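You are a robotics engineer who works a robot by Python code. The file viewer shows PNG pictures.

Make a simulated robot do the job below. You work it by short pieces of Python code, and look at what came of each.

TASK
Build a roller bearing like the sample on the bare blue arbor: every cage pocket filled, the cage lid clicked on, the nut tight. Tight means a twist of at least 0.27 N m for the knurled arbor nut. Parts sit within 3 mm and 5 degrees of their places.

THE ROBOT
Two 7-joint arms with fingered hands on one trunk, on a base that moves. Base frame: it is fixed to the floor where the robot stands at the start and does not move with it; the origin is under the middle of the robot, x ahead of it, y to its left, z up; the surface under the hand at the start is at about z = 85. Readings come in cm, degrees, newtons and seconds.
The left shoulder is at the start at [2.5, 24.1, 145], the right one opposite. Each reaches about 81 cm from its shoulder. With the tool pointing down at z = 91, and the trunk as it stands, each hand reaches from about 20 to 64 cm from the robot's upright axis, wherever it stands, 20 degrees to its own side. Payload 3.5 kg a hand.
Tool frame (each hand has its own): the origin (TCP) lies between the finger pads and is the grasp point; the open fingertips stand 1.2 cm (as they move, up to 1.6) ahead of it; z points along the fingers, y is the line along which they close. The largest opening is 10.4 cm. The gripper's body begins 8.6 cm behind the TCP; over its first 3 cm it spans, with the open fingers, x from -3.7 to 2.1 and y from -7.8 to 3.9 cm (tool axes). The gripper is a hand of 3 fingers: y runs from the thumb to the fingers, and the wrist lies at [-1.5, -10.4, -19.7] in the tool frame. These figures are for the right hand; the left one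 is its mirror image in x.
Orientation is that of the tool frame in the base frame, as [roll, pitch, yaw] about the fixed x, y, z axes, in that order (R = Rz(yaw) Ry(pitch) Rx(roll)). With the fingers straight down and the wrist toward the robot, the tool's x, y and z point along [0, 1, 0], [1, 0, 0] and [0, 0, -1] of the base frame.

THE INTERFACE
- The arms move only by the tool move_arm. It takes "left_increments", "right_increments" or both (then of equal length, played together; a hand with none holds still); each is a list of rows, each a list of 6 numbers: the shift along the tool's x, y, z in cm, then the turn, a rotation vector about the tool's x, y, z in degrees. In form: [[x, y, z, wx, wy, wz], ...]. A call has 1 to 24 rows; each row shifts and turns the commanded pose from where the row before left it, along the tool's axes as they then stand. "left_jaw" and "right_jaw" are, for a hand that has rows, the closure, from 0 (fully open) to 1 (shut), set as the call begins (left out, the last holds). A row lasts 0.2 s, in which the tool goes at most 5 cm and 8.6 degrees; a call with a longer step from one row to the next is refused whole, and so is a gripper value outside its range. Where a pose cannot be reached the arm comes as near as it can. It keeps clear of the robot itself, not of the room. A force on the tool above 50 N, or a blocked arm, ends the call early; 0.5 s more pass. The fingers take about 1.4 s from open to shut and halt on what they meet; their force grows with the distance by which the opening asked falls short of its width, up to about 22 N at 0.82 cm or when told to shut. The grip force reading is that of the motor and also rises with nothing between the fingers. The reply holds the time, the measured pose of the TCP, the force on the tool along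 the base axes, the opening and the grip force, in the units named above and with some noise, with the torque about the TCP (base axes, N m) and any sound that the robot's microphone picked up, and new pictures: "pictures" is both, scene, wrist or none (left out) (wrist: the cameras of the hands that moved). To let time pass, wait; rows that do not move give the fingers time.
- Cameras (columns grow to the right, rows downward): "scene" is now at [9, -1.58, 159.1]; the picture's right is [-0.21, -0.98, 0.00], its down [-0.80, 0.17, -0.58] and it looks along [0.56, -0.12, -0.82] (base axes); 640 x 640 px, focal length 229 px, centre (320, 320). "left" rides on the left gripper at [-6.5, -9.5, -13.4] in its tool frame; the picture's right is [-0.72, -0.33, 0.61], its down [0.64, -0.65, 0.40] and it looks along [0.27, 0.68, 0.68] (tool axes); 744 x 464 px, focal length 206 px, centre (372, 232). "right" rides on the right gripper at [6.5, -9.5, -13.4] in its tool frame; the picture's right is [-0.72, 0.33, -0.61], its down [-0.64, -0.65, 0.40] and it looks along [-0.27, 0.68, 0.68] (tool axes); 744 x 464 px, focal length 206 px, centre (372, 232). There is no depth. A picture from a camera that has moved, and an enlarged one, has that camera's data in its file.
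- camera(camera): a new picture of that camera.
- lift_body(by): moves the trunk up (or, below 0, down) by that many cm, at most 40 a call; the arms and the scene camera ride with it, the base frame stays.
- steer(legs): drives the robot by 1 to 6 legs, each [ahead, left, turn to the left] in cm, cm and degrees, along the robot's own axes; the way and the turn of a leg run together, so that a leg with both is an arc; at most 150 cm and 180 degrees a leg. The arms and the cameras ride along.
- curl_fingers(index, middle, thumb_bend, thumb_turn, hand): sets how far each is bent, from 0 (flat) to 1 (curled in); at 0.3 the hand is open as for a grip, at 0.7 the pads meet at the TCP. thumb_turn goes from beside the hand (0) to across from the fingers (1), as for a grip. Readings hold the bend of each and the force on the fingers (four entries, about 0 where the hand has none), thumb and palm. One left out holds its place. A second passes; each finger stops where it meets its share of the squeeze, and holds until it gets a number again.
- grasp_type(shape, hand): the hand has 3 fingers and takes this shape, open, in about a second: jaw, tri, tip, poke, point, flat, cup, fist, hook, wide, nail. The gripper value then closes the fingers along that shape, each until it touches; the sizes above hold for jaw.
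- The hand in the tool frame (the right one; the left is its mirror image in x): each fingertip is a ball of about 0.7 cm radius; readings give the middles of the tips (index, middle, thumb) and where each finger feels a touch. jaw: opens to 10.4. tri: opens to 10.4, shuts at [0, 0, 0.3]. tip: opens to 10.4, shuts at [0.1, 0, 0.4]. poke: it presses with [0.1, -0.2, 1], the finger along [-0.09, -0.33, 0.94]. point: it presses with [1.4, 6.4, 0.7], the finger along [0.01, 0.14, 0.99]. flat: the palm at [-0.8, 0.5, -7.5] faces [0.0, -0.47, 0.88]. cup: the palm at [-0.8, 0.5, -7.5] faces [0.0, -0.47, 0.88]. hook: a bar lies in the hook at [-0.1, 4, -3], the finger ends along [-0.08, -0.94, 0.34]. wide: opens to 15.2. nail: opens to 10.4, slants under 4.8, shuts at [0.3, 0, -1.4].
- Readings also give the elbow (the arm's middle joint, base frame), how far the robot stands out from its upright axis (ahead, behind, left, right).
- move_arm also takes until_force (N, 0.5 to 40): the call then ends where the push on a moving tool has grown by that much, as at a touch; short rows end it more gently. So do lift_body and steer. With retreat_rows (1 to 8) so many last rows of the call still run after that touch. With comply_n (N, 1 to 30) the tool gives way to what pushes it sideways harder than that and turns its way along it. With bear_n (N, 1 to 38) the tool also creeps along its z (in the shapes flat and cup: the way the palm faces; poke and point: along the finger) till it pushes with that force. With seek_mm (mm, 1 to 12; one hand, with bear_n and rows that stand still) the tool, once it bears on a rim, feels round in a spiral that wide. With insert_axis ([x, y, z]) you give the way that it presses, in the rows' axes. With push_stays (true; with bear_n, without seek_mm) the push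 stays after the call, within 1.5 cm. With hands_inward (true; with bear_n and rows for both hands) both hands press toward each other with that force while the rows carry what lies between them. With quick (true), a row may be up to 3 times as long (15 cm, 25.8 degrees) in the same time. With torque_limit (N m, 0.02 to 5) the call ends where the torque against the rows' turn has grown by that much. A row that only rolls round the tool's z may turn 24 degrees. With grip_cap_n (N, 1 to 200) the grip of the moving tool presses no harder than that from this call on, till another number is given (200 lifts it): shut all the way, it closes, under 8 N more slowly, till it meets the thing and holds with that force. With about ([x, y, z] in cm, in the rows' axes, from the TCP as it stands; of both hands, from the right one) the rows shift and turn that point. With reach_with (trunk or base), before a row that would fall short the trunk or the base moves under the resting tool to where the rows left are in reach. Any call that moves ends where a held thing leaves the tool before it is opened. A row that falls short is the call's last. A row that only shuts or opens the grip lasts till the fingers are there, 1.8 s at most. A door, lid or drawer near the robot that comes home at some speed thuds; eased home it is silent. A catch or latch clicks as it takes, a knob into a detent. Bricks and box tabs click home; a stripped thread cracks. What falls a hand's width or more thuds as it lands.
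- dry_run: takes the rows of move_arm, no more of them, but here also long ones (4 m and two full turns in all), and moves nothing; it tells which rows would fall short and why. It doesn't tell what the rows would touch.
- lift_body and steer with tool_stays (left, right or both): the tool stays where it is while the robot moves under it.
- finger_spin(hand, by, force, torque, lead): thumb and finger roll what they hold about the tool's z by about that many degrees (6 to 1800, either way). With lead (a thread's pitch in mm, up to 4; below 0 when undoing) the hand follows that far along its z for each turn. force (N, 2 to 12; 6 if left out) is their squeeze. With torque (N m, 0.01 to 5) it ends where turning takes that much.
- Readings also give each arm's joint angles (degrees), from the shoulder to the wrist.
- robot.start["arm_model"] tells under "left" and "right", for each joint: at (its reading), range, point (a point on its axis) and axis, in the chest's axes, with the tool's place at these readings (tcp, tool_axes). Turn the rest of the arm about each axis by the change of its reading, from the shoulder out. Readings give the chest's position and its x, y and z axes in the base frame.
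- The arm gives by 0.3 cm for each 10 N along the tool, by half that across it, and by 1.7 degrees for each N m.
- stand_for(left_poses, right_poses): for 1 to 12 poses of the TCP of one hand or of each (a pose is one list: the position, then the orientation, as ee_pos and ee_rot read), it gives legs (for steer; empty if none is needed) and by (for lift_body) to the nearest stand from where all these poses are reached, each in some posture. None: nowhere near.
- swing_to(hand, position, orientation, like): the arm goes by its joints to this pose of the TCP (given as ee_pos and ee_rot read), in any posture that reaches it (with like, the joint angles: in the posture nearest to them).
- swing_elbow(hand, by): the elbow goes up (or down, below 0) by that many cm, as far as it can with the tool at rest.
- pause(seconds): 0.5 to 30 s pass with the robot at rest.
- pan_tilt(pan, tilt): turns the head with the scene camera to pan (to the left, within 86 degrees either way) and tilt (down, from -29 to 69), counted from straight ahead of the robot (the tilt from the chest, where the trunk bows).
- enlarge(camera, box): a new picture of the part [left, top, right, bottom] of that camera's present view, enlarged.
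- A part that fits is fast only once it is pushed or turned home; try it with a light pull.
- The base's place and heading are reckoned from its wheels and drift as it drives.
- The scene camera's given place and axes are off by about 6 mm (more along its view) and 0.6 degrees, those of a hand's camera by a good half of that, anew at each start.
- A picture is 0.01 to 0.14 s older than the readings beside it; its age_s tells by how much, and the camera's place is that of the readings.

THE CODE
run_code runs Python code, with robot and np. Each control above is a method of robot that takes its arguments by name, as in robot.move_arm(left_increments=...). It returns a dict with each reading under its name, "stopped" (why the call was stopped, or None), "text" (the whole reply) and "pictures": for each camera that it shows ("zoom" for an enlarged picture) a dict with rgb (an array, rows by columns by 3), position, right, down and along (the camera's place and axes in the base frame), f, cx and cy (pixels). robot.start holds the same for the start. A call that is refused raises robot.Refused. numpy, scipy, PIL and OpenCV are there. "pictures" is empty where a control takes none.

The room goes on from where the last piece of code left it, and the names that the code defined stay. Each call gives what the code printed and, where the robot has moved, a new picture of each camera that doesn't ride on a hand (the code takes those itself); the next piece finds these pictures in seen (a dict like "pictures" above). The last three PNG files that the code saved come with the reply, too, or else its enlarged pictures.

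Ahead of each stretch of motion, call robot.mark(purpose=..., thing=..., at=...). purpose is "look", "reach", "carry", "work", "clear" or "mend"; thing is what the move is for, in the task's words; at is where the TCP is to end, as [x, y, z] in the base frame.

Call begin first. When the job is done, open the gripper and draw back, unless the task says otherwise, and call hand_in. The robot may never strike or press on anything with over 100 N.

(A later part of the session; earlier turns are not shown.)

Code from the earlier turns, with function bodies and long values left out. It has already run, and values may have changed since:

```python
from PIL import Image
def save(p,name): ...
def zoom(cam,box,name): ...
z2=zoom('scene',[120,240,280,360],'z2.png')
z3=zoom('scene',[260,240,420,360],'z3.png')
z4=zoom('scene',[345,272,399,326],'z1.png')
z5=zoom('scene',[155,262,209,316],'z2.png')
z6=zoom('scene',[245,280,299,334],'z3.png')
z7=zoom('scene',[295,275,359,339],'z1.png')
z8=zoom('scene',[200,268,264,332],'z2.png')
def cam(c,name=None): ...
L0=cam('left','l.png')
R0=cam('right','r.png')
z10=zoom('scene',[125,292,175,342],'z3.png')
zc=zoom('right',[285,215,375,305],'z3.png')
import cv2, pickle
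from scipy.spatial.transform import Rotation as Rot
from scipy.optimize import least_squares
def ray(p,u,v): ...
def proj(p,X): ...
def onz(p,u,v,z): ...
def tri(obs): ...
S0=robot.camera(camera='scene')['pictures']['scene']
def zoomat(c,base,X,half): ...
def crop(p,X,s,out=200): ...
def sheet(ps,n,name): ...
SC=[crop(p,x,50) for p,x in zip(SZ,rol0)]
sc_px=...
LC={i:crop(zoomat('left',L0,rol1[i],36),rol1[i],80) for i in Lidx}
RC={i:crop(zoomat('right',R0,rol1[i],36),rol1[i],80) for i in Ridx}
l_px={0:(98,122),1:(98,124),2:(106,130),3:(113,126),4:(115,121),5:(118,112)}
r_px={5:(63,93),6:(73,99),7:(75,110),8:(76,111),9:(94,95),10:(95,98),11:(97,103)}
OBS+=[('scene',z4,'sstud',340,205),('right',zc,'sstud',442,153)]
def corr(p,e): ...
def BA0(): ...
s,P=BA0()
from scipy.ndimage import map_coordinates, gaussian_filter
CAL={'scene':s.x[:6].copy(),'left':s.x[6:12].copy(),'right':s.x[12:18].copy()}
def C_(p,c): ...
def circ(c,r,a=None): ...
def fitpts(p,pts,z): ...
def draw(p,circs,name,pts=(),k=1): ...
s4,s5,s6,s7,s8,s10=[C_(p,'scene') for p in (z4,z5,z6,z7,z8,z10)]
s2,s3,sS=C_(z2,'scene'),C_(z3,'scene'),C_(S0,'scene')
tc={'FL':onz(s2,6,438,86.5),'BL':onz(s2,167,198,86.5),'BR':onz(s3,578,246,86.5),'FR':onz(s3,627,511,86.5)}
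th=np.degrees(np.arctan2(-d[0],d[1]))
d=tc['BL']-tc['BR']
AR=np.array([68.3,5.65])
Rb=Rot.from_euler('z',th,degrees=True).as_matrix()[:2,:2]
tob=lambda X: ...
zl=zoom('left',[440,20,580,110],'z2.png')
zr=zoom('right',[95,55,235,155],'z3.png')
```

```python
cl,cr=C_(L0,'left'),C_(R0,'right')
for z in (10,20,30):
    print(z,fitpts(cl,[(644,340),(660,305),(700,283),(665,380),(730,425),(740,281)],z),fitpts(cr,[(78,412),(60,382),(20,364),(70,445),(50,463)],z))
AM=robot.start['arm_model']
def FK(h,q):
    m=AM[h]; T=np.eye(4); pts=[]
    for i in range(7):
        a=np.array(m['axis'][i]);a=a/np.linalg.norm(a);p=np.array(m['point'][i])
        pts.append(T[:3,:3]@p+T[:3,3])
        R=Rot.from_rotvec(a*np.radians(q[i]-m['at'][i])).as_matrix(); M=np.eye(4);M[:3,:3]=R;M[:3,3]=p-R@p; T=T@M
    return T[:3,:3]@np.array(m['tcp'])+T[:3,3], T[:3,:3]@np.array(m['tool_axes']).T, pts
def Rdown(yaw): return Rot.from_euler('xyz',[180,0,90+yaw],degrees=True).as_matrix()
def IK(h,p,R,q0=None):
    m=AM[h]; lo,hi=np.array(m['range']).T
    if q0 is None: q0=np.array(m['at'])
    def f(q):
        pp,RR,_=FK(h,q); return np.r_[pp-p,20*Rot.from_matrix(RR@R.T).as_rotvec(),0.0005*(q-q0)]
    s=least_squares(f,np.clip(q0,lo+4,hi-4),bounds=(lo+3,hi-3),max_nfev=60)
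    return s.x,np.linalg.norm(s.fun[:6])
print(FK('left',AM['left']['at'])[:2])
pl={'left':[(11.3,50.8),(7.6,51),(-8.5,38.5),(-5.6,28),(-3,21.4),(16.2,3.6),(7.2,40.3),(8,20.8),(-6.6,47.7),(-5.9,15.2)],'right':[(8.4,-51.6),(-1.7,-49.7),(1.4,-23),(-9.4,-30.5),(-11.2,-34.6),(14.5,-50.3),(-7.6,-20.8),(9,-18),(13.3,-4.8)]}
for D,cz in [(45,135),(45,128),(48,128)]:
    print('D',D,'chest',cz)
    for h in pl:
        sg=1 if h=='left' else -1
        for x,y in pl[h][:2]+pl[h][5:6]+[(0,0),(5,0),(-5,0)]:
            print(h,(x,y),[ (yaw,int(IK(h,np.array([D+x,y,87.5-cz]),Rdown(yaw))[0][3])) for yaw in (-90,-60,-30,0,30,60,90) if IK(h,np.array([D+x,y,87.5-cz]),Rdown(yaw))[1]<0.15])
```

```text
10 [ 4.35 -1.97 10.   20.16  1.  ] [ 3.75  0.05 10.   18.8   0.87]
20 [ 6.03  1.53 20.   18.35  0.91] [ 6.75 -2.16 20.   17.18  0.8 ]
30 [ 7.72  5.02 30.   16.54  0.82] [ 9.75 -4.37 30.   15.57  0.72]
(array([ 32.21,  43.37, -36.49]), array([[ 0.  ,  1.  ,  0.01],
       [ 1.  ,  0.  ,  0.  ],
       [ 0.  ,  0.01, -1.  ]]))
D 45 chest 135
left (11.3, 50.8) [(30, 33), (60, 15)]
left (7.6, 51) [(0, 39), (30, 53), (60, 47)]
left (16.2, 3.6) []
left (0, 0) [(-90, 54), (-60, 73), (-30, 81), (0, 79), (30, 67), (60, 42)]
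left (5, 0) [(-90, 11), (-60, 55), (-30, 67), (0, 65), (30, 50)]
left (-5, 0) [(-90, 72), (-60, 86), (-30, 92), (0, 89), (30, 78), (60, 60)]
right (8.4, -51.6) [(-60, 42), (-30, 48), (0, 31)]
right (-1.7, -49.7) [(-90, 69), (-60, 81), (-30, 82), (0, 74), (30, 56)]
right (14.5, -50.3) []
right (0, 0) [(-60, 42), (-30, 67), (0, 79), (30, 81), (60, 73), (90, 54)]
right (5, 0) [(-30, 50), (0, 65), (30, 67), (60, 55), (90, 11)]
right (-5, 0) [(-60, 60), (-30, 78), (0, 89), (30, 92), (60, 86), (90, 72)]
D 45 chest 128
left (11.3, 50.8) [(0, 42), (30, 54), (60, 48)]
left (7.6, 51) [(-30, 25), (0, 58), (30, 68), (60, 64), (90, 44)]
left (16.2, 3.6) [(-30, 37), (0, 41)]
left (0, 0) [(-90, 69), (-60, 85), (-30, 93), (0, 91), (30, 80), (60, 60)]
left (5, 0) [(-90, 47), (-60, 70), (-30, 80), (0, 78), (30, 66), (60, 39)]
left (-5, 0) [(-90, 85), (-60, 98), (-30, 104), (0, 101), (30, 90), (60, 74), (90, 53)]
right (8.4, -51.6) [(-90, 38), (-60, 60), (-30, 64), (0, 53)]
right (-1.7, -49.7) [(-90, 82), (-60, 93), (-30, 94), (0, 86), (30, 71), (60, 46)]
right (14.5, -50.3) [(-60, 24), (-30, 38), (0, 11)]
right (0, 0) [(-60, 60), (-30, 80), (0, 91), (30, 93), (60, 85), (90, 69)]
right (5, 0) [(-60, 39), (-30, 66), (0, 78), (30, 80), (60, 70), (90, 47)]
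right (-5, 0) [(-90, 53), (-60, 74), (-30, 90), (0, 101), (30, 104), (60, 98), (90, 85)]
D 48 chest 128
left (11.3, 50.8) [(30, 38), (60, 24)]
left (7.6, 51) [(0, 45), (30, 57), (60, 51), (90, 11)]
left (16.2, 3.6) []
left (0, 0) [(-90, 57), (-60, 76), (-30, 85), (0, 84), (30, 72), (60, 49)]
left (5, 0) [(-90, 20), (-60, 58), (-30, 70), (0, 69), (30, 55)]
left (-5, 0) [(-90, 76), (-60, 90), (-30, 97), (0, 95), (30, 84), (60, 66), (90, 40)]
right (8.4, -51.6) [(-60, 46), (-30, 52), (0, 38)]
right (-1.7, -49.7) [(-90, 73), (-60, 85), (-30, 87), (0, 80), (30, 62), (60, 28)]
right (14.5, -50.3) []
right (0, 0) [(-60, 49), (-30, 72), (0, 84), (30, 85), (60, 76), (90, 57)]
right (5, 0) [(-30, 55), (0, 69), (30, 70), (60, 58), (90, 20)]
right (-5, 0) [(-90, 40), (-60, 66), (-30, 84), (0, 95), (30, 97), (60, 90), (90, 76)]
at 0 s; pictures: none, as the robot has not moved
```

```python
th=-15.47
Rb=Rot.from_euler('z',th,degrees=True).as_matrix()[:2,:2]
def fromb(x,y): return AR+Rb@np.array([x,y])
def pose(x,y,z,yaw): return [*map(float,fromb(x,y)),z,180,0,90+th+yaw]
lp=[pose(11.3,50.8,87.5,30),pose(-8.5,38.5,87.5,20),pose(7.2,40.3,87.5,0),pose(-6.6,47.7,87.5,20),pose(5,0,89,-30),pose(-5,0,89,0),pose(0,0,100,0),pose(16.2,3.6,87.5,-15)]
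rp_=[pose(14.5,-50.3,87.5,-30),pose(-11.2,-34.6,87.5,-20),pose(5,0,89,30),pose(-5,0,89,0),pose(0,0,100,0),pose(13.3,-4.8,86.5,10)]
r=robot.stand_for(left_poses=lp,right_poses=rp_); print(r['text'])
r=robot.stand_for(left_poses=lp[1:7],right_poses=rp_[1:5]); print(r['text'])
zb_=zoom('left',[600,250,744,440],'z1.png')
```

```text
legs: [[30.0, 22.5, 0.0], [0.0, 0.0, -15.0]]
by: -20.0
legs: [[22.5, 15.0, 0.0], [0.0, 0.0, -15.0]]
by: -20.0
{'position': array([ 22.63,  36.84, 121.37]), 'right': array([-0.33, -0.72, -0.61]), 'down': array([-0.65,  0.64, -0.4 ]), 'along': array([ 0.68,  0.27, -0.68]), 'f': 503.7, 'cx': -164.5, 'cy': -44.0, 'age_s': 0.014} (464, 744, 3)
at 0 s; pictures: scene, z1.png
```

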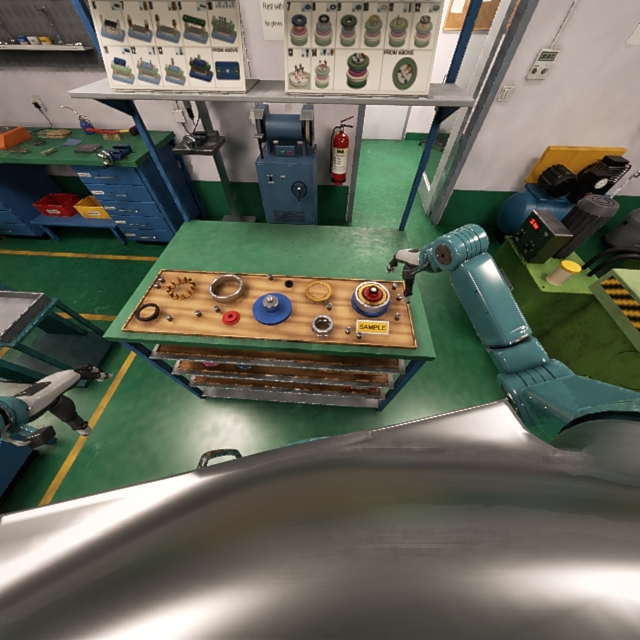

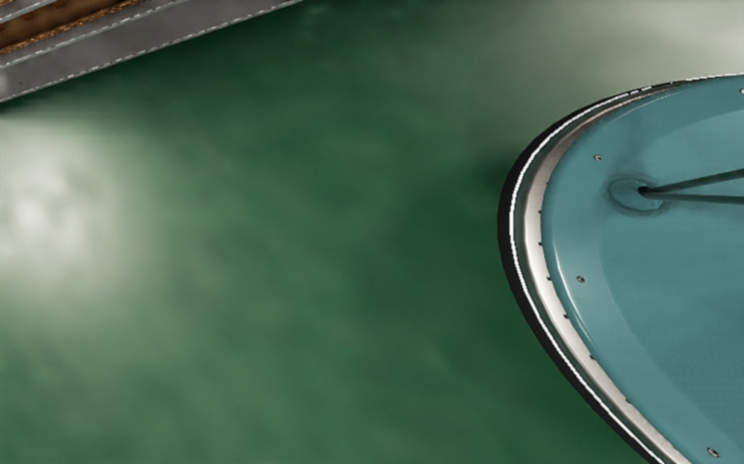

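```python
tgt=fromb(-44.5,0); d=tgt-np.array([.35,.09]); a=np.radians(th)
cmd=Rot.from_euler('z',-a/2).as_matrix()[:2,:2]@d/(np.sin(a/2)/(a/2)); print(tgt,cmd)
lpos=fromb(-44.5+47.9,-32.3)
robot.mark(purpose='reach',thing='bearing parts on the bench',at=[float(lpos[0]),float(lpos[1]),112.8])
r=robot.steer(legs=[[float(cmd[0]),float(cmd[1]),th]]); print(r['text'])
```

```text
[25.41 17.52] [22.56 20.71]
time_s: 2.2
left_ee_pos: [67.1, 50.76, 108.19]
left_ee_rot: [179.9, -0.1, 74.6]
left_ft_force: [0.1, 0.2, 0.2]
left_ft_torque: [0.01, -0.01, 0.0]
left_gripper_width: 10.39
left_gripper_force: 0.1
left_shape: jaw
left_bend: [0.3, 0.3, 0.3, 0.97]
left_finger forces: [0.0, 0.0, 0.0, 0.0, 0.0, 0.1]
left_fingertips: [[-0.58, 5.79, 0.3], [1.13, 5.91, 0.4], [0.05, -5.89, 0.19]]
left_joint angles: [-17.5, 23.9, 32.1, 122.1, 40.3, -78.0, -11.6]
left_elbow: [31.43, 54.84, 118.94]
right_ee_pos: [62.58, -26.48, 112.78]
right_ee_rot: [179.9, 0.0, 74.7]
right_ft_force: [-0.4, -0.3, 0.5]
right_ft_torque: [0.03, 0.01, -0.02]
right_gripper_width: 10.35
right_gripper_force: 0.1
right_shape: jaw
right_bend: [0.3, 0.3, 0.3, 0.97]
right_finger forces: [0.1, 0.0, 0.0, 0.1, 0.1, 0.0]
right_fingertips: [[0.6, 5.88, 0.32], [-1.12, 5.91, 0.33], [-0.01, -5.87, 0.15]]
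right_joint angles: [18.4, 32.4, -7.5, 108.1, 27.5, -82.7, 15.8]
right_elbow: [26.62, -24.48, 121.62]
trunk travel left (down, up): [-54.4, 21.0]
robot x, y, heading: [24.38, 17.42, -15.2]
stands out: [55.8, 24.0, 48.9, 47.1]
chest position: [24.92, 17.16, 144.99]
chest axes: [[0.9645, -0.2639, -0.0117], [0.2639, 0.9645, 0.0012], [0.011, -0.0043, 0.9999]]
head pan, tilt: [-12.1, 54.8]
at 2 s; pictures: scene
```

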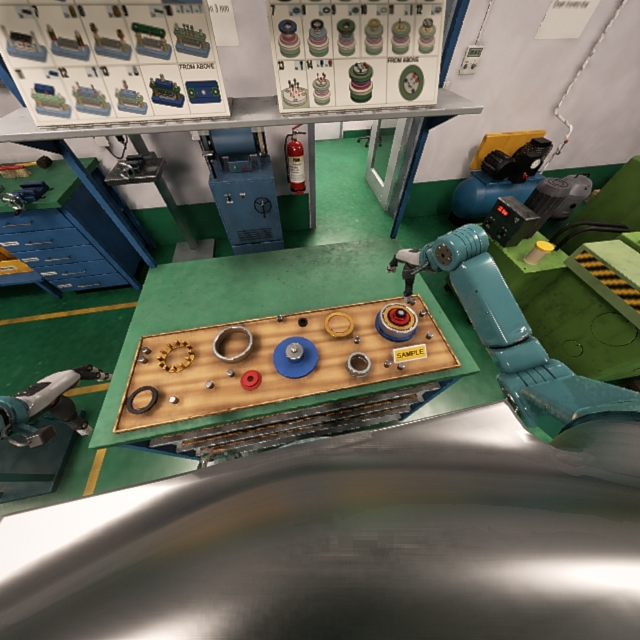

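```python
def gradimg(p,sig=1.0):
    im=p['rgb'].astype(np.float32)
    gx=np.stack([gaussian_filter(im[...,k],sig,order=(0,1)) for k in range(3)],-1)
    gy=np.stack([gaussian_filter(im[...,k],sig,order=(1,0)) for k in range(3)],-1)
    return gx,gy
def samp(A,uv):
    return np.stack([map_coordinates(A[...,k],[uv[...,1]-.5,uv[...,0]-.5],order=1,mode='constant') for k in range(A.shape[-1])],-1)
def ringscore(p,G,c,r,a):
    uv=proj(p,circ(c,r,a)); t=proj(p,circ(c,r,a+1e-3))-uv; t/=np.linalg.norm(t,axis=1,keepdims=True); n=np.c_[t[:,1],-t[:,0]]
    g=samp(G[0],uv)*n[:,:1]+samp(G[1],uv)*n[:,1:]
    return np.sqrt(np.linalg.norm(g,axis=1)+1e-6).mean()
def rollertop(p,X,rng=1.2,r=0.8):
    # uniform disc with an edge round it
    ppc=p['f']/((np.asarray(X)-p['position'])@p['along'])
    G=gradimg(p,max(1.0,0.025*ppc)); mag=np.sqrt((G[0]**2+G[1]**2).sum(-1,keepdims=True))
    a=np.linspace(0,2*np.pi,48,endpoint=False); ring=circ([0,0,0],1,a)
    def sc(D,r):
        Cc=np.asarray(X)[None,None]+np.c_[D,np.zeros(len(D))][:,None]
        e=np.sqrt(samp(mag,proj(p,Cc+ring[None]*r))[...,0]).mean(1)
        i=np.mean([np.sqrt(samp(mag,proj(p,Cc+ring[None]*r*k))[...,0]).mean(1) for k in (.3,.6,.8)],0)
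        return e-1.5*i
    c=np.zeros(2)
    for R_,st in ((rng,.06),(.08,.01)):
        g=np.arange(-R_,R_+1e-6,st); D=c+np.stack(np.meshgrid(g,g),-1).reshape(-1,2); S=sc(D,r); c=D[S.argmax()]
    return np.asarray(X)+[c[0],c[1],0],S.max()
def inview(p,X,m=12):
    if (np.asarray(X)-p['position'])@p['along']<1: return False
    u,v=proj(p,X); H,W=p['rgb'].shape[:2]; return m<u<W-m and m<v<H-m
def zoomX(c,base,X,rad):
    b=C_(base,c); half=max(rad*b['f']/((np.asarray(X)-b['position'])@b['along']),base['rgb'].shape[0]/12)
    u,v=proj(b,X); H,W=base['rgb'].shape[:2]; half=min(half,H/2-1); hw=half*W/H
    l=min(max(u-hw,0),W-2*hw); t=min(max(v-half,0),H-2*half)
    return robot.enlarge(camera=c,box=[int(round(l)),int(round(t)),int(round(l+2*hw)),int(round(t+2*half))])['pictures']['zoom']
def survey(cams,names,name,rng=1.3):
    out=[];tiles=[]
    for c in cams:
        b=robot.camera(camera=c)['pictures'][c]
        for n in names:
            if not inview(C_(b,c),P[n]): continue
            z=zoomX(c,b,P[n],3); zc_=C_(z,c); X,S=rollertop(zc_,P[n],rng)
            u,v=proj(zc_,X); out.append((c,z,n,u,v))
            ppc=zc_['f']/((X-zc_['position'])@zc_['along'])
            t=draw(crop(zc_,X,int(2*ppc),140),[[*X,.8]],None); cv2.putText(t['rgb'],'%d %s %s'%(len(out)-1,c[0],n),(2,12),0,.45,(255,255,255),1); tiles.append(t)
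            print(len(out)-1,c,n,X-P[n],round(S,2))
    sheet(tiles,7,name); return out
RN=['r%d'%i for i in range(12)]
O1=survey(['scene','left','right'],RN,'z1.png',1.8)
```

```text
0 scene r0 [ 0.41 -0.6   0.  ] 3.89
1 scene r1 [ 0.45 -0.5   0.  ] 3.82
2 scene r2 [ 0.25 -0.42  0.  ] 6.48
3 scene r3 [ 0.18 -0.37  0.  ] 4.42
4 scene r4 [ 0.2  -0.47  0.  ] 3.61
5 scene r5 [ 0.08 -0.53  0.  ] 4.16
6 scene r6 [-0.29 -0.48  0.  ] 4.97
7 scene r7 [-0.31 -0.35  0.  ] 3.9
8 scene r8 [-0.33 -0.3   0.  ] 3.6
9 scene r9 [-0.56 -0.5   0.  ] 3.72
10 scene r10 [-0.54 -0.46  0.  ] 3.87
11 scene r11 [-0.5  -0.24  0.  ] 3.09
12 left r0 [-1.34  1.13  0.  ] 1.14
13 left r1 [ 0.54 -0.33  0.  ] 4.41
14 left r2 [ 0.18 -0.31  0.  ] 3.84
15 left r3 [ 0.09 -0.3   0.  ] 5.2
16 left r4 [ 0.07 -0.32  0.  ] 5.05
17 left r5 [-0.08 -0.45  0.  ] 4.03
18 right r5 [ 0.06 -0.58  0.  ] 4.15
19 right r6 [-0.29 -0.56  0.  ] 4.76
20 right r7 [-0.34 -0.42  0.  ] 4.19
21 right r8 [-0.38 -0.39  0.  ] 3.83
22 right r9 [-0.46  0.87  0.  ] 0.42
23 right r10 [-0.68 -0.6   0.  ] 3.25
24 right r11 [-0.59 -0.42  0.  ] 7.35
at 2 s; pictures: z1.png
```

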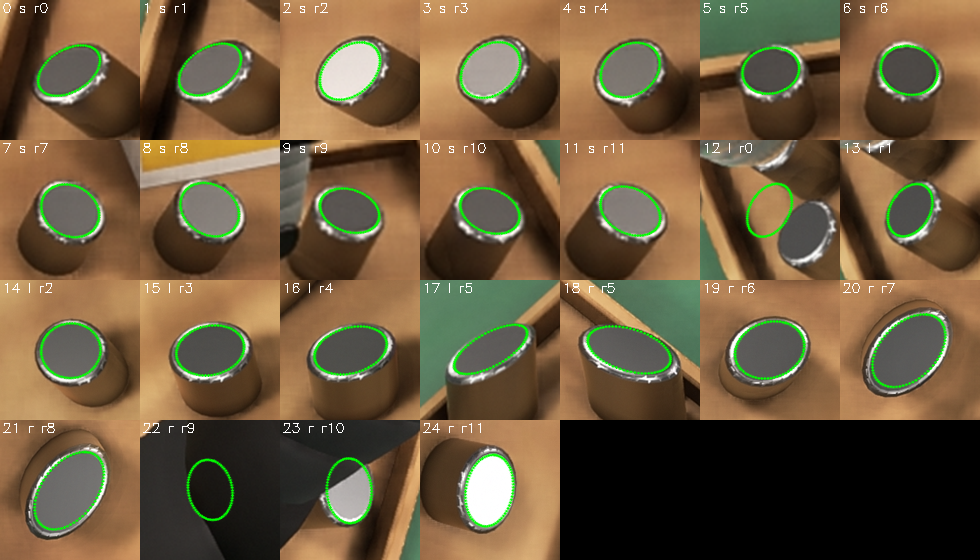

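```python
O1=[o for i,o in enumerate(O1) if i not in (12,22,23)]
S1=robot.camera(camera='scene')['pictures']['scene'];L1=cam('left');R1=cam('right')
cg_l1=zoomX('left',L1,[86.2,42.2,87],7); save(cg_l1,'z1.png')
cg_s1=zoomX('scene',S1,[86.2,42.2,87],7); save(cg_s1,'z2.png')
sm_r1=zoomX('right',R1,[63,-34.5,90],8); save(sm_r1,'z3.png')
```

```text
{'position': array([ 56.01,  47.09, 121.57]), 'right': array([-0.5 , -0.61, -0.61]), 'down': array([-0.46,  0.79, -0.4 ]), 'along': array([ 0.73,  0.08, -0.68]), 'f': 206.3, 'cx': 372.0, 'cy': 232.0, 'age_s': 0.015} (464, 744, 3)
{'position': array([ 55.15, -17.65, 126.28]), 'right': array([ 0.12, -0.78,  0.61]), 'down': array([-0.8 , -0.45, -0.41]), 'along': array([ 0.59, -0.44, -0.68]), 'f': 206.3, 'cx': 372.0, 'cy': 232.0, 'age_s': 0.047} (464, 744, 3)
at 2 s; pictures: z1.png, z2.png, z3.png
```

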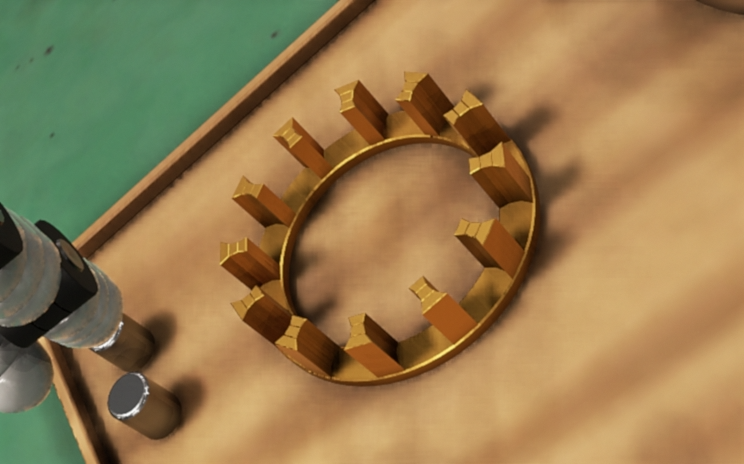

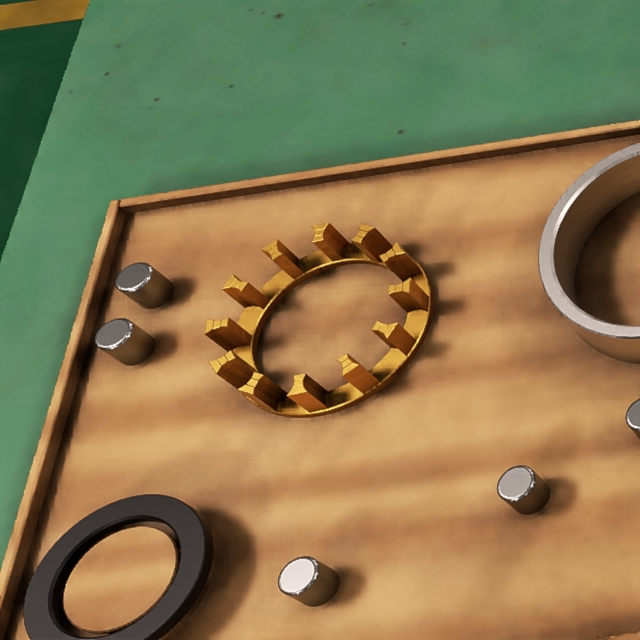

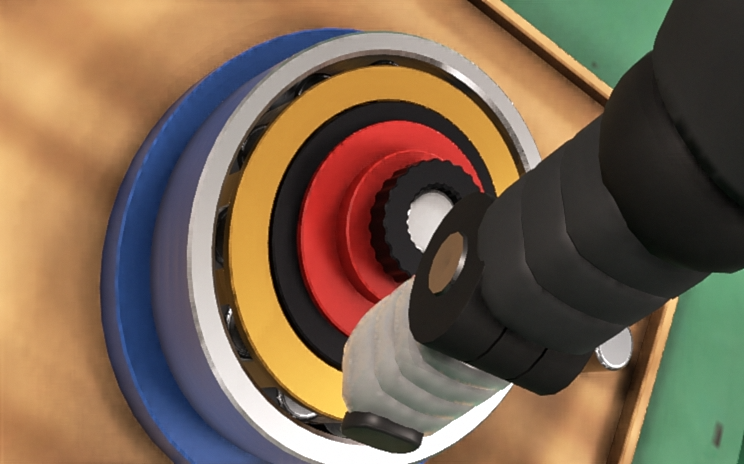

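```python
robot.mark(purpose='reach',thing='bearing parts on the bench',at=[62.6,-26.5,112.8])
r=robot.lift_body(by=-20,tool_stays='both'); print(r['text'])
```

```text
time_s: 5.8
left_ee_pos: [67.25, 50.93, 108.11]
left_ee_rot: [179.9, 0.0, 74.6]
left_ft_force: [1.1, 0.1, -0.4]
left_ft_torque: [0.02, 0.01, -0.02]
left_gripper_width: 10.39
left_gripper_force: 0.1
left_shape: jaw
left_bend: [0.3, 0.3, 0.3, 0.97]
left_finger forces: [0.0, 0.0, 0.1, 0.1, 0.0, 0.1]
left_fingertips: [[-0.58, 5.79, 0.3], [1.13, 5.91, 0.4], [0.05, -5.89, 0.19]]
left_joint angles: [0.3, 45.5, 48.0, 137.0, 65.0, -110.0, 10.2]
left_elbow: [42.4, 61.26, 105.29]
right_ee_pos: [62.76, -26.38, 112.9]
right_ee_rot: [179.9, 0.0, 74.7]
right_ft_force: [-0.1, 0.3, 0.6]
right_ft_torque: [0.0, 0.0, -0.02]
right_gripper_width: 10.35
right_gripper_force: 0.0
right_shape: jaw
right_bend: [0.3, 0.3, 0.3, 0.97]
right_finger forces: [0.1, 0.0, 0.0, 0.0, 0.1, 0.0]
right_fingertips: [[0.6, 5.88, 0.32], [-1.12, 5.91, 0.33], [-0.01, -5.87, 0.15]]
right_joint angles: [49.9, 38.1, -6.0, 118.2, 43.4, -115.2, 23.7]
right_elbow: [36.58, -29.78, 109.75]
trunk travel left (down, up): [-34.4, 41.0]
robot x, y, heading: [24.75, 17.42, -15.4]
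stands out: [55.9, 24.0, 54.2, 49.8]
chest position: [27.92, 16.62, 125.13]
chest axes: [[0.9602, -0.2629, -0.094], [0.2641, 0.9645, 0.0], [0.0907, -0.0248, 0.9956]]
head pan, tilt: [-12.1, 54.8]
at 6 s; pictures: scene
```

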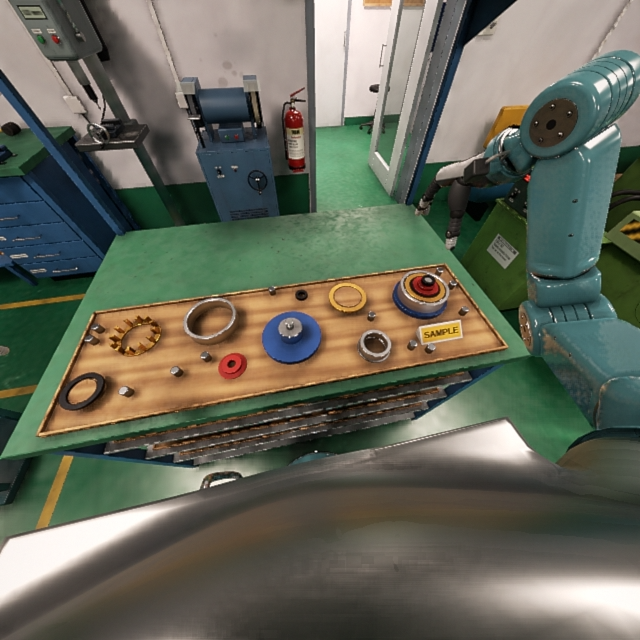

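```python
ST=r
for o in O1:
    if o[0]=='scene': P[o[2]]=onz(C_(o[1],'scene'),o[3],o[4],88.21)
O2=survey(['scene','left','right'],RN,'z1.png',0.9)
```

```text
0 scene r0 [-0.02  0.    0.  ] 4.08
1 scene r1 [-0.02 -0.07  0.  ] 4.18
2 scene r2 [ 0.01 -0.06  0.  ] 5.2
3 scene r3 [ 0.06 -0.08  0.  ] 4.38
4 scene r4 [ 0.01 -0.04  0.  ] 3.99
5 scene r5 [-0.03 -0.02  0.  ] 4.29
6 scene r6 [0. 0. 0.] 4.67
7 scene r7 [0.03 0.   0.  ] 4.0
8 scene r8 [-0.07 -0.05  0.  ] 4.16
9 scene r9 [0.02 0.03 0.  ] 4.19
10 scene r10 [0.01 0.04 0.  ] 4.55
11 scene r11 [ 0.03 -0.04  0.  ] 3.85
12 left r0 [0.22 0.1  0.  ] 0.31
13 left r1 [0.24 0.09 0.  ] 4.33
14 left r2 [0.07 0.01 0.  ] 3.93
15 left r3 [ 0.08 -0.03  0.  ] 5.0
16 left r4 [0.05 0.03 0.  ] 5.12
17 left r5 [ 0.12 -0.13  0.  ] 3.86
18 right r5 [-0.16 -0.08  0.  ] 4.22
19 right r6 [-0.06 -0.03  0.  ] 4.82
20 right r7 [-0.07 -0.02  0.  ] 4.21
21 right r8 [-0.09 -0.03  0.  ] 3.91
22 right r9 [-0.51  0.63  0.  ] 0.26
23 right r10 [-0.19 -0.04  0.  ] 3.14
24 right r11 [-0.13 -0.1   0.  ] 7.33
at 6 s; pictures: z1.png
```

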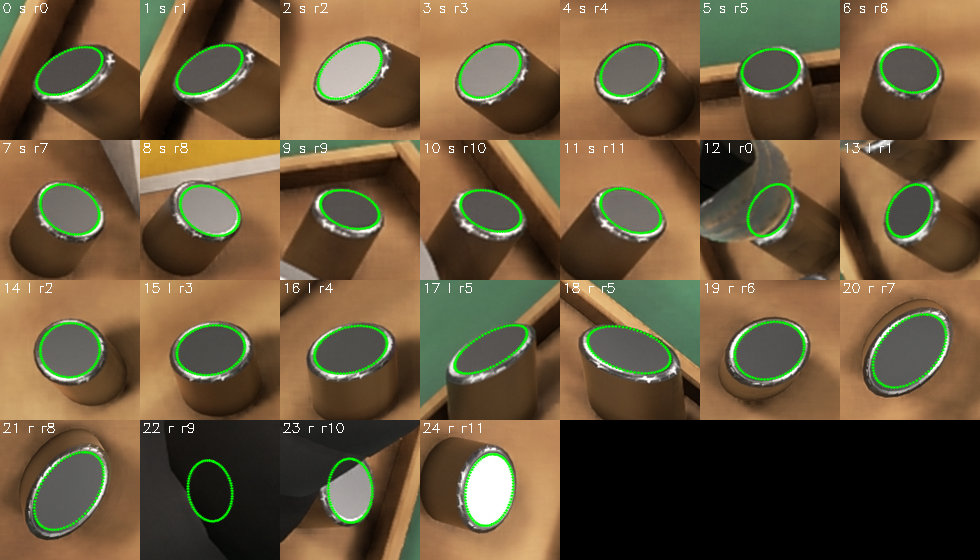

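```python
O2=[o for i,o in enumerate(O2) if i not in (12,22,23)]
def slim(p): return {k:v for k,v in p.items() if k!='rgb'}
ALL=[(c,slim(p),n,u,v,0,c+'0') for c,p,n,u,v in OBS]+[(c,slim(p),n,u,v,1,c+'1') for c,p,n,u,v in O1]+[(c,slim(p),n,u,v,2,c+'2') for c,p,n,u,v in O2]
def planar(p,t):
    R=Rot.from_euler('z',t[2],degrees=True).as_matrix(); o=np.array([24.7,17.4,0]); q=dict(p)
    q['position']=R@(p['position']-o)+o+[t[0],t[1],0]
    for k in ('right','down','along'): q[k]=R@p[k]
    return q
def BA(zprior=None,verbose=True):
    global CAL,T0,T1,ZT
    names=sorted(set(o[2] for o in ALL)); views=sorted(set(o[6] for o in ALL)); nv=len(views)
    def unpack(x):
        return {'scene':x[:6],'left':x[6:12],'right':x[12:18]},x[18],{0:x[19:22],1:x[22:25],2:np.zeros(3)},dict(zip(views,x[25:25+6*nv].reshape(-1,6))),dict(zip(names,x[25+6*nv:].reshape(-1,3)))
    grp={v:[o for o in ALL if o[6]==v] for v in views}
    pre={}
    for v in views:
        g=grp[v]; pre[v]=(g[0][0],g[0][1],g[0][5],[o[2] for o in g],np.array([[(o[3]-o[1]['cx'])/o[1]['f'],(o[4]-o[1]['cy'])/o[1]['f']] for o in g]))
    def res(x):
        E,zt,T,V,PP=unpack(x); r=[]
        for v in views:
            c,p,st,ns,uv=pre[v]; q=planar(corr(p,E[c]+V[v]),T[st]); q.update(f=1,cx=0,cy=0)
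            X=np.array([PP[n] for n in ns]); dep=((X-q['position'])@q['along'])[:,None]
            r+=list(((proj(q,X)-uv)/np.sqrt((0.0006 if st==0 else 0.0004)**2+(0.02/dep)**2)).ravel())
            r+=list(V[v]/np.array([.04,.04,.04,.06,.06,.06]))
        r+=list(E['scene']/np.array([.35,.35,.6,.35,.35,.35]))
        for c in ['left','right']: r+=list(E[c]/np.array([.2,.2,.3,.2,.2,.2]))
        r+=list(T[0]/2)+list(T[1]/0.1)
        r+=[(PP[n][2]-zt)/0.005 for n in names if n[0]=='r']
        if zprior: r.append((zt-zprior[0])/zprior[1])
        return np.array(r)
    s=least_squares(res,np.r_[CAL['scene'],CAL['left'],CAL['right'],88.2,np.zeros(6+6*nv),np.ravel([P[n] for n in names])])
    sd=np.sqrt(np.diag(np.linalg.inv(s.jac.T@s.jac)))
    E,zt,T,V,PP=unpack(s.x); CAL={k:v.copy() for k,v in E.items()}; T0,T1=T[0],T[1]; ZT=zt; P.update(PP)
    if verbose:
        print('cost',s.cost,len(s.fun)-len(s.x)); print(E,zt,T); print('sd',sd[:25],sd[25+6*nv:25+6*nv+3])
    return V
V=BA()
for n in RN: print(n,P[n])
```

```text
cost 37.100469043673634 114
{'scene': array([ 0.03,  0.4 , -0.68, -0.09, -0.17, -0.49]), 'left': array([-0.11, -0.23,  0.47,  0.03,  0.07, -0.33]), 'right': array([-0.05,  0.13, -0.27,  0.13, -0.1 ,  0.25])} 88.29199561847771 {0: array([-0.03, -0.12, -0.49]), 1: array([ 0.04, -0.02, -0.01]), 2: array([0., 0., 0.])}
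sd [0.16 0.16 0.2  0.09 0.09 0.11 0.16 0.16 0.2  0.1  0.09 0.1  0.15 0.15 0.21 0.11 0.11 0.1  0.21 0.1  0.1  0.05 0.04 0.05 0.04] [0.23 0.19 0.21]
r0 [93.23 51.04 88.29]
r1 [89.82 52.31 88.29]
r2 [70.7  44.57 88.29]
r3 [70.6  33.69 88.29]
r4 [71.4  26.64 88.29]
r5 [84.94  4.29 88.29]
r6 [ 63.2  -17.3   88.29]
r7 [ 50.76 -21.48  88.29]
r8 [ 47.93 -25.    88.29]
r9 [ 68.19 -47.23  88.29]
r10 [ 61.97 -46.71  88.29]
r11 [ 52.8  -42.09  88.29]
at 6 s; pictures: none, as the robot has not moved
```

```python
S2=robot.camera(camera='scene')['pictures']['scene'];L2=robot.camera(camera='left')['pictures']['left'];R2=robot.camera(camera='right')['pictures']['right']
def K(p,c,st=2): 
    q=corr(p,CAL[c]); return planar(q,{0:T0,1:T1,2:np.zeros(3)}[st])
def zoomS(X,rad,base=None):
    base=base or S2; b=C_(base,'scene'); half=rad*b['f']/((np.asarray(X)-b['position'])@b['along']); u,v=proj(b,X)
    return K(robot.enlarge(camera='scene',box=[int(max(u-half,0)),int(v-half),int(max(u-half,0))+int(2*half),int(v-half)+int(2*half)])['pictures']['zoom'],'scene')
def snapfit(views,c0,w=0.12,fix=None,arcs=None,it=3,sig=1.2):
    c=np.array(c0,float); Gs=[gradimg(p,sig) for p in views]
    free=[i for i in range(4) if not fix or i not in fix]
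    for k in range(it):
        data=[]
        for j,(p,G) in enumerate(zip(views,Gs)):
            a=np.linspace(0,2*np.pi,90,endpoint=False)
            if arcs:  # angle range about the direction toward the camera
                d=p['position']-c[:3]; a=np.arctan2(d[1],d[0])+np.radians(np.linspace(arcs[0],arcs[1],60))
            ppc=p['f']/((c[:3]-p['position'])@p['along'])
            uv=proj(p,circ(c[:3],c[3],a)); t=proj(p,circ(c[:3],c[3],a+1e-3))-uv; t/=np.linalg.norm(t,axis=1,keepdims=True); n=np.c_[t[:,1],-t[:,0]]
            ww=max(w*ppc/(1+0.5*k),1.5); o=np.linspace(-ww,ww,41); Q=uv[:,None]+n[:,None]*o[None,:,None]
            g=np.linalg.norm(samp(G[0],Q)*n[:,None,:1]+samp(G[1],Q)*n[:,None,1:],axis=-1)
            b=g.argmax(1); H,W=p['rgb'].shape[:2]
            ok=(b>0)&(b<40)&(g.max(1)>2.5)&(uv[:,0]>5)&(uv[:,0]<W-5)&(uv[:,1]>5)&(uv[:,1]<H-5)
            data.append((p,a[ok],Q[np.arange(len(a)),b][ok],n[ok],ppc))
        def f(x):
            cc=c.copy(); cc[free]=x
            return np.concatenate([((proj(p,circ(cc[:3],cc[3],a))-q)*n).sum(1)/ppc for p,a,q,n,ppc in data])
        s=least_squares(f,c[free],loss='soft_l1',f_scale=0.015); c[free]=s.x
    return np.r_[c,np.median(np.abs(s.fun)),len(s.fun)]
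aS=zoomS([68.3,5.2,89],10); aL=K(zoomX('left',L2,[68.3,5.2,89],9),'left'); aR=K(zoomX('right',R2,[68.3,5.2,89],9),'right')
save(aS,'z1.png');save(aL,'z2.png');save(aR,'z3.png')
```

```text
at 6 s; pictures: z1.png, z2.png, z3.png
```

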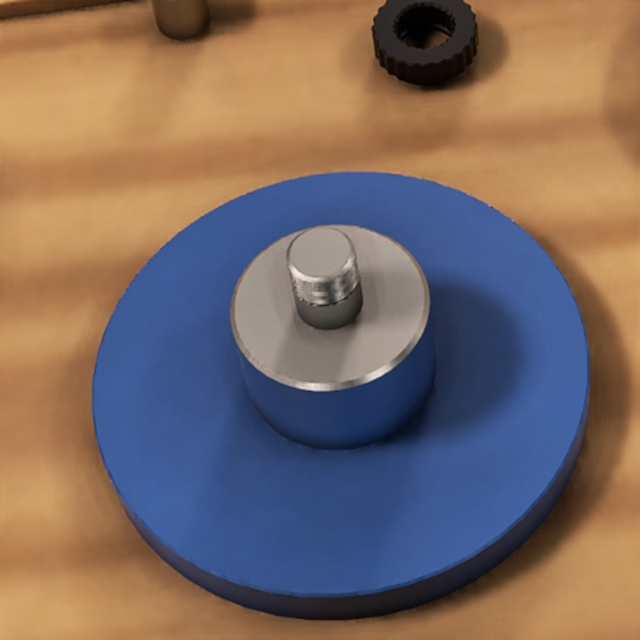

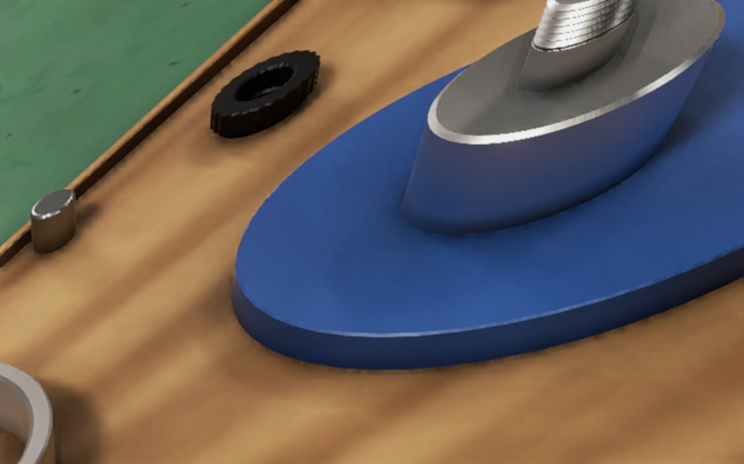

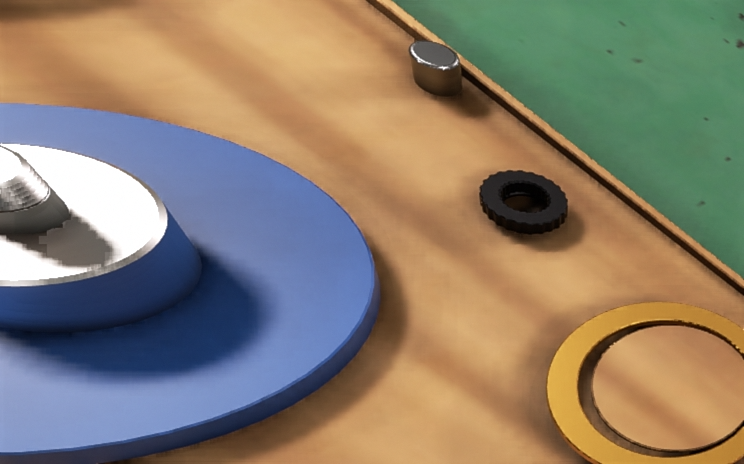

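```python
aV=[aS,K(zl,'left',0),K(zr,'right',0),K(z6,'scene',0)]
def multifit(obs,c0,fix=()):
    c=np.array(c0,float); free=[i for i in range(4) if i not in fix]
    def f(x):
        cc=c.copy();cc[free]=x
        return np.array([np.linalg.norm(onz(p,u,v,cc[2])[:2]-cc[:2])-cc[3] for p,pts in obs for u,v in pts])
    s=least_squares(f,c[free]); c[free]=s.x; return np.r_[c,np.abs(s.fun).max()]
b=multifit([(aS,[(92,400),(588,355),(345,172),(335,596),(520,522),(160,530)]),(aV[1],[(149,360),(586,150),(520,97),(220,413),(400,365)]),(aV[2],[(82,160),(235,72),(640,315),(490,402),(300,362)])],[68.3,5.2,87,7.8]); print(b)
b=snapfit(aV,b[:4]); print('base top',b)
pt=multifit([(aS,[(235,310),(426,300),(325,383),(370,231)]),(aV[1],[(248,220),(414,120),(340,196),(390,108)]),(aV[2],[(283,122),(497,190),(440,218),(325,91)])],[68.3,5.2,90,2.9]); print(pt)
pt=snapfit(aV,pt[:4],w=.06); print('post top',pt)
st=multifit([(aS,[(290,252),(351,250),(320,227),(320,277)]),(aV[1],[(290,118),(343,86),(320,112),(315,88)]),(aV[2],[(356,78),(427,103),(390,106),(390,75)])],[68.3,5.2,93,.9]); print('stud',st)
print('post bottom',multifit([(aS,[(335,449),(275,430),(400,428)]),(aV[1],[(285,314),(350,295),(410,255)]),(aV[2],[(460,297),(380,282),(320,250)])],[*b[:3],3],fix=(0,1,2)))
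print('base bottom',multifit([(aS,[(335,620),(200,585),(480,578)]),(aV[1],[(230,442),(400,393),(520,300)]),(aV[2],[(490,431),(300,391),(150,297)])],[*b[:2],86,b[3]],fix=(0,1,3)))
print('stud bottom',multifit([(aS,[(329,329),(305,319),(355,316)]),(aV[1],[(310,189),(340,177)]),(aV[2],[(415,177),(380,170)])],[*pt[:3],1],fix=(0,1,2)))
sheet([draw(p,[b,pt,st],None) for p in aV[1:3]],1,'z1.png'); _=draw(aS,[b,pt,st],'z2.png')
```

```text
[67.42  5.18 87.53  7.76  0.47]
base top [ 67.46   5.17  87.62   7.77   0.01 273.  ]
[67.43  5.13 91.51  2.78  0.23]
post top [ 67.44   5.17  91.42   2.82   0.02 252.  ]
stud [67.44  5.14 93.93  0.87  0.13]
post bottom [67.46  5.17 87.62  2.82  0.24]
base bottom [67.46  5.17 86.06  7.77  0.13]
stud bottom [67.44  5.17 91.42  1.01  0.23]
at 6 s; pictures: z1.png, z2.png
```

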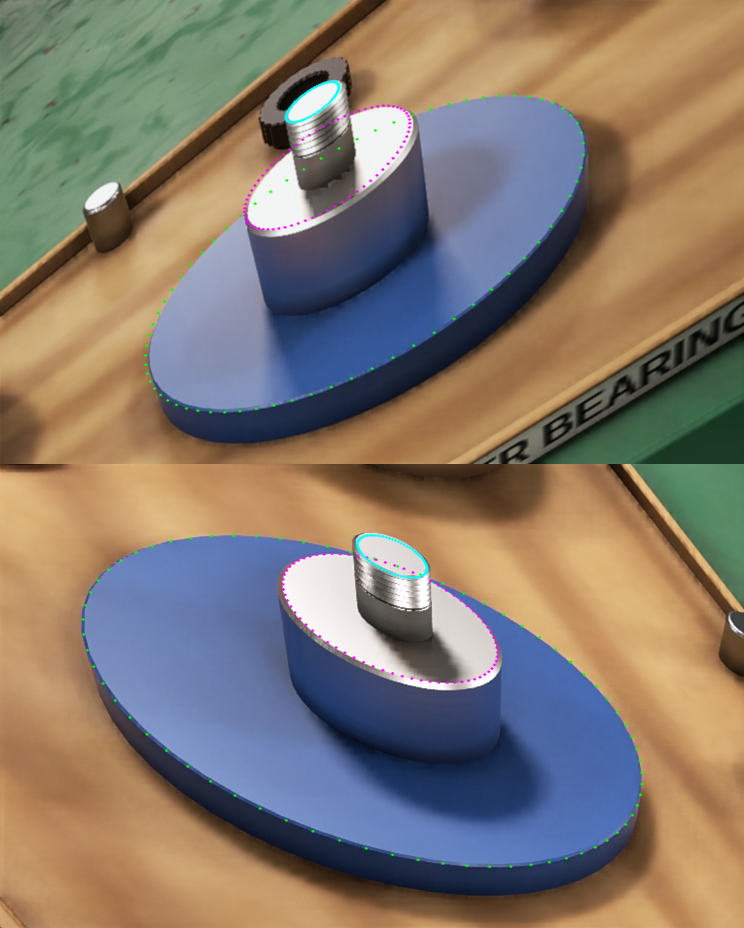

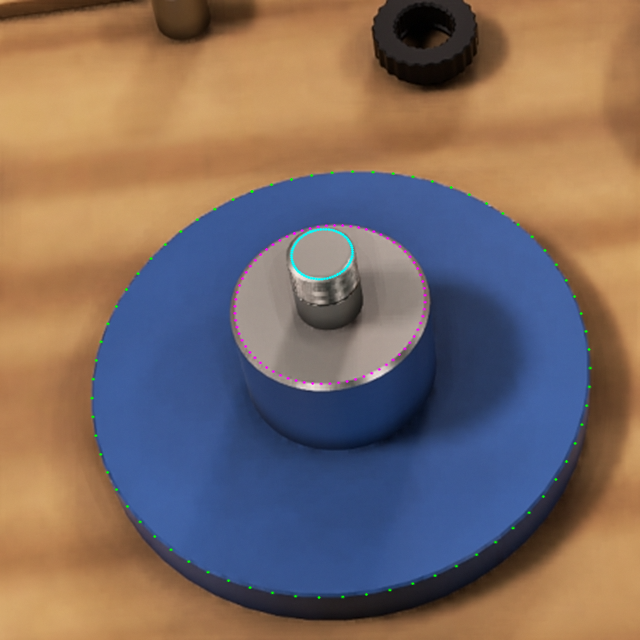

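```python
ARB=np.array([67.45,5.17])
iS=zoomS([54.6,-12.6,88],6); iR=K(zoomX('right',R2,[54.6,-12.6,88],6),'right')
oS=zoomS([81,22.8,88],9); oL=K(zoomX('left',L2,[81,22.8,88],9),'left')
sS_=zoomS([63,-34.5,90],9)
sheet([iS,oS],2,'z1.png'); sheet([iR,oL],1,'z2.png'); save(sS_,'z3.png')
```

```text
at 6 s; pictures: z1.png, z2.png, z3.png
```

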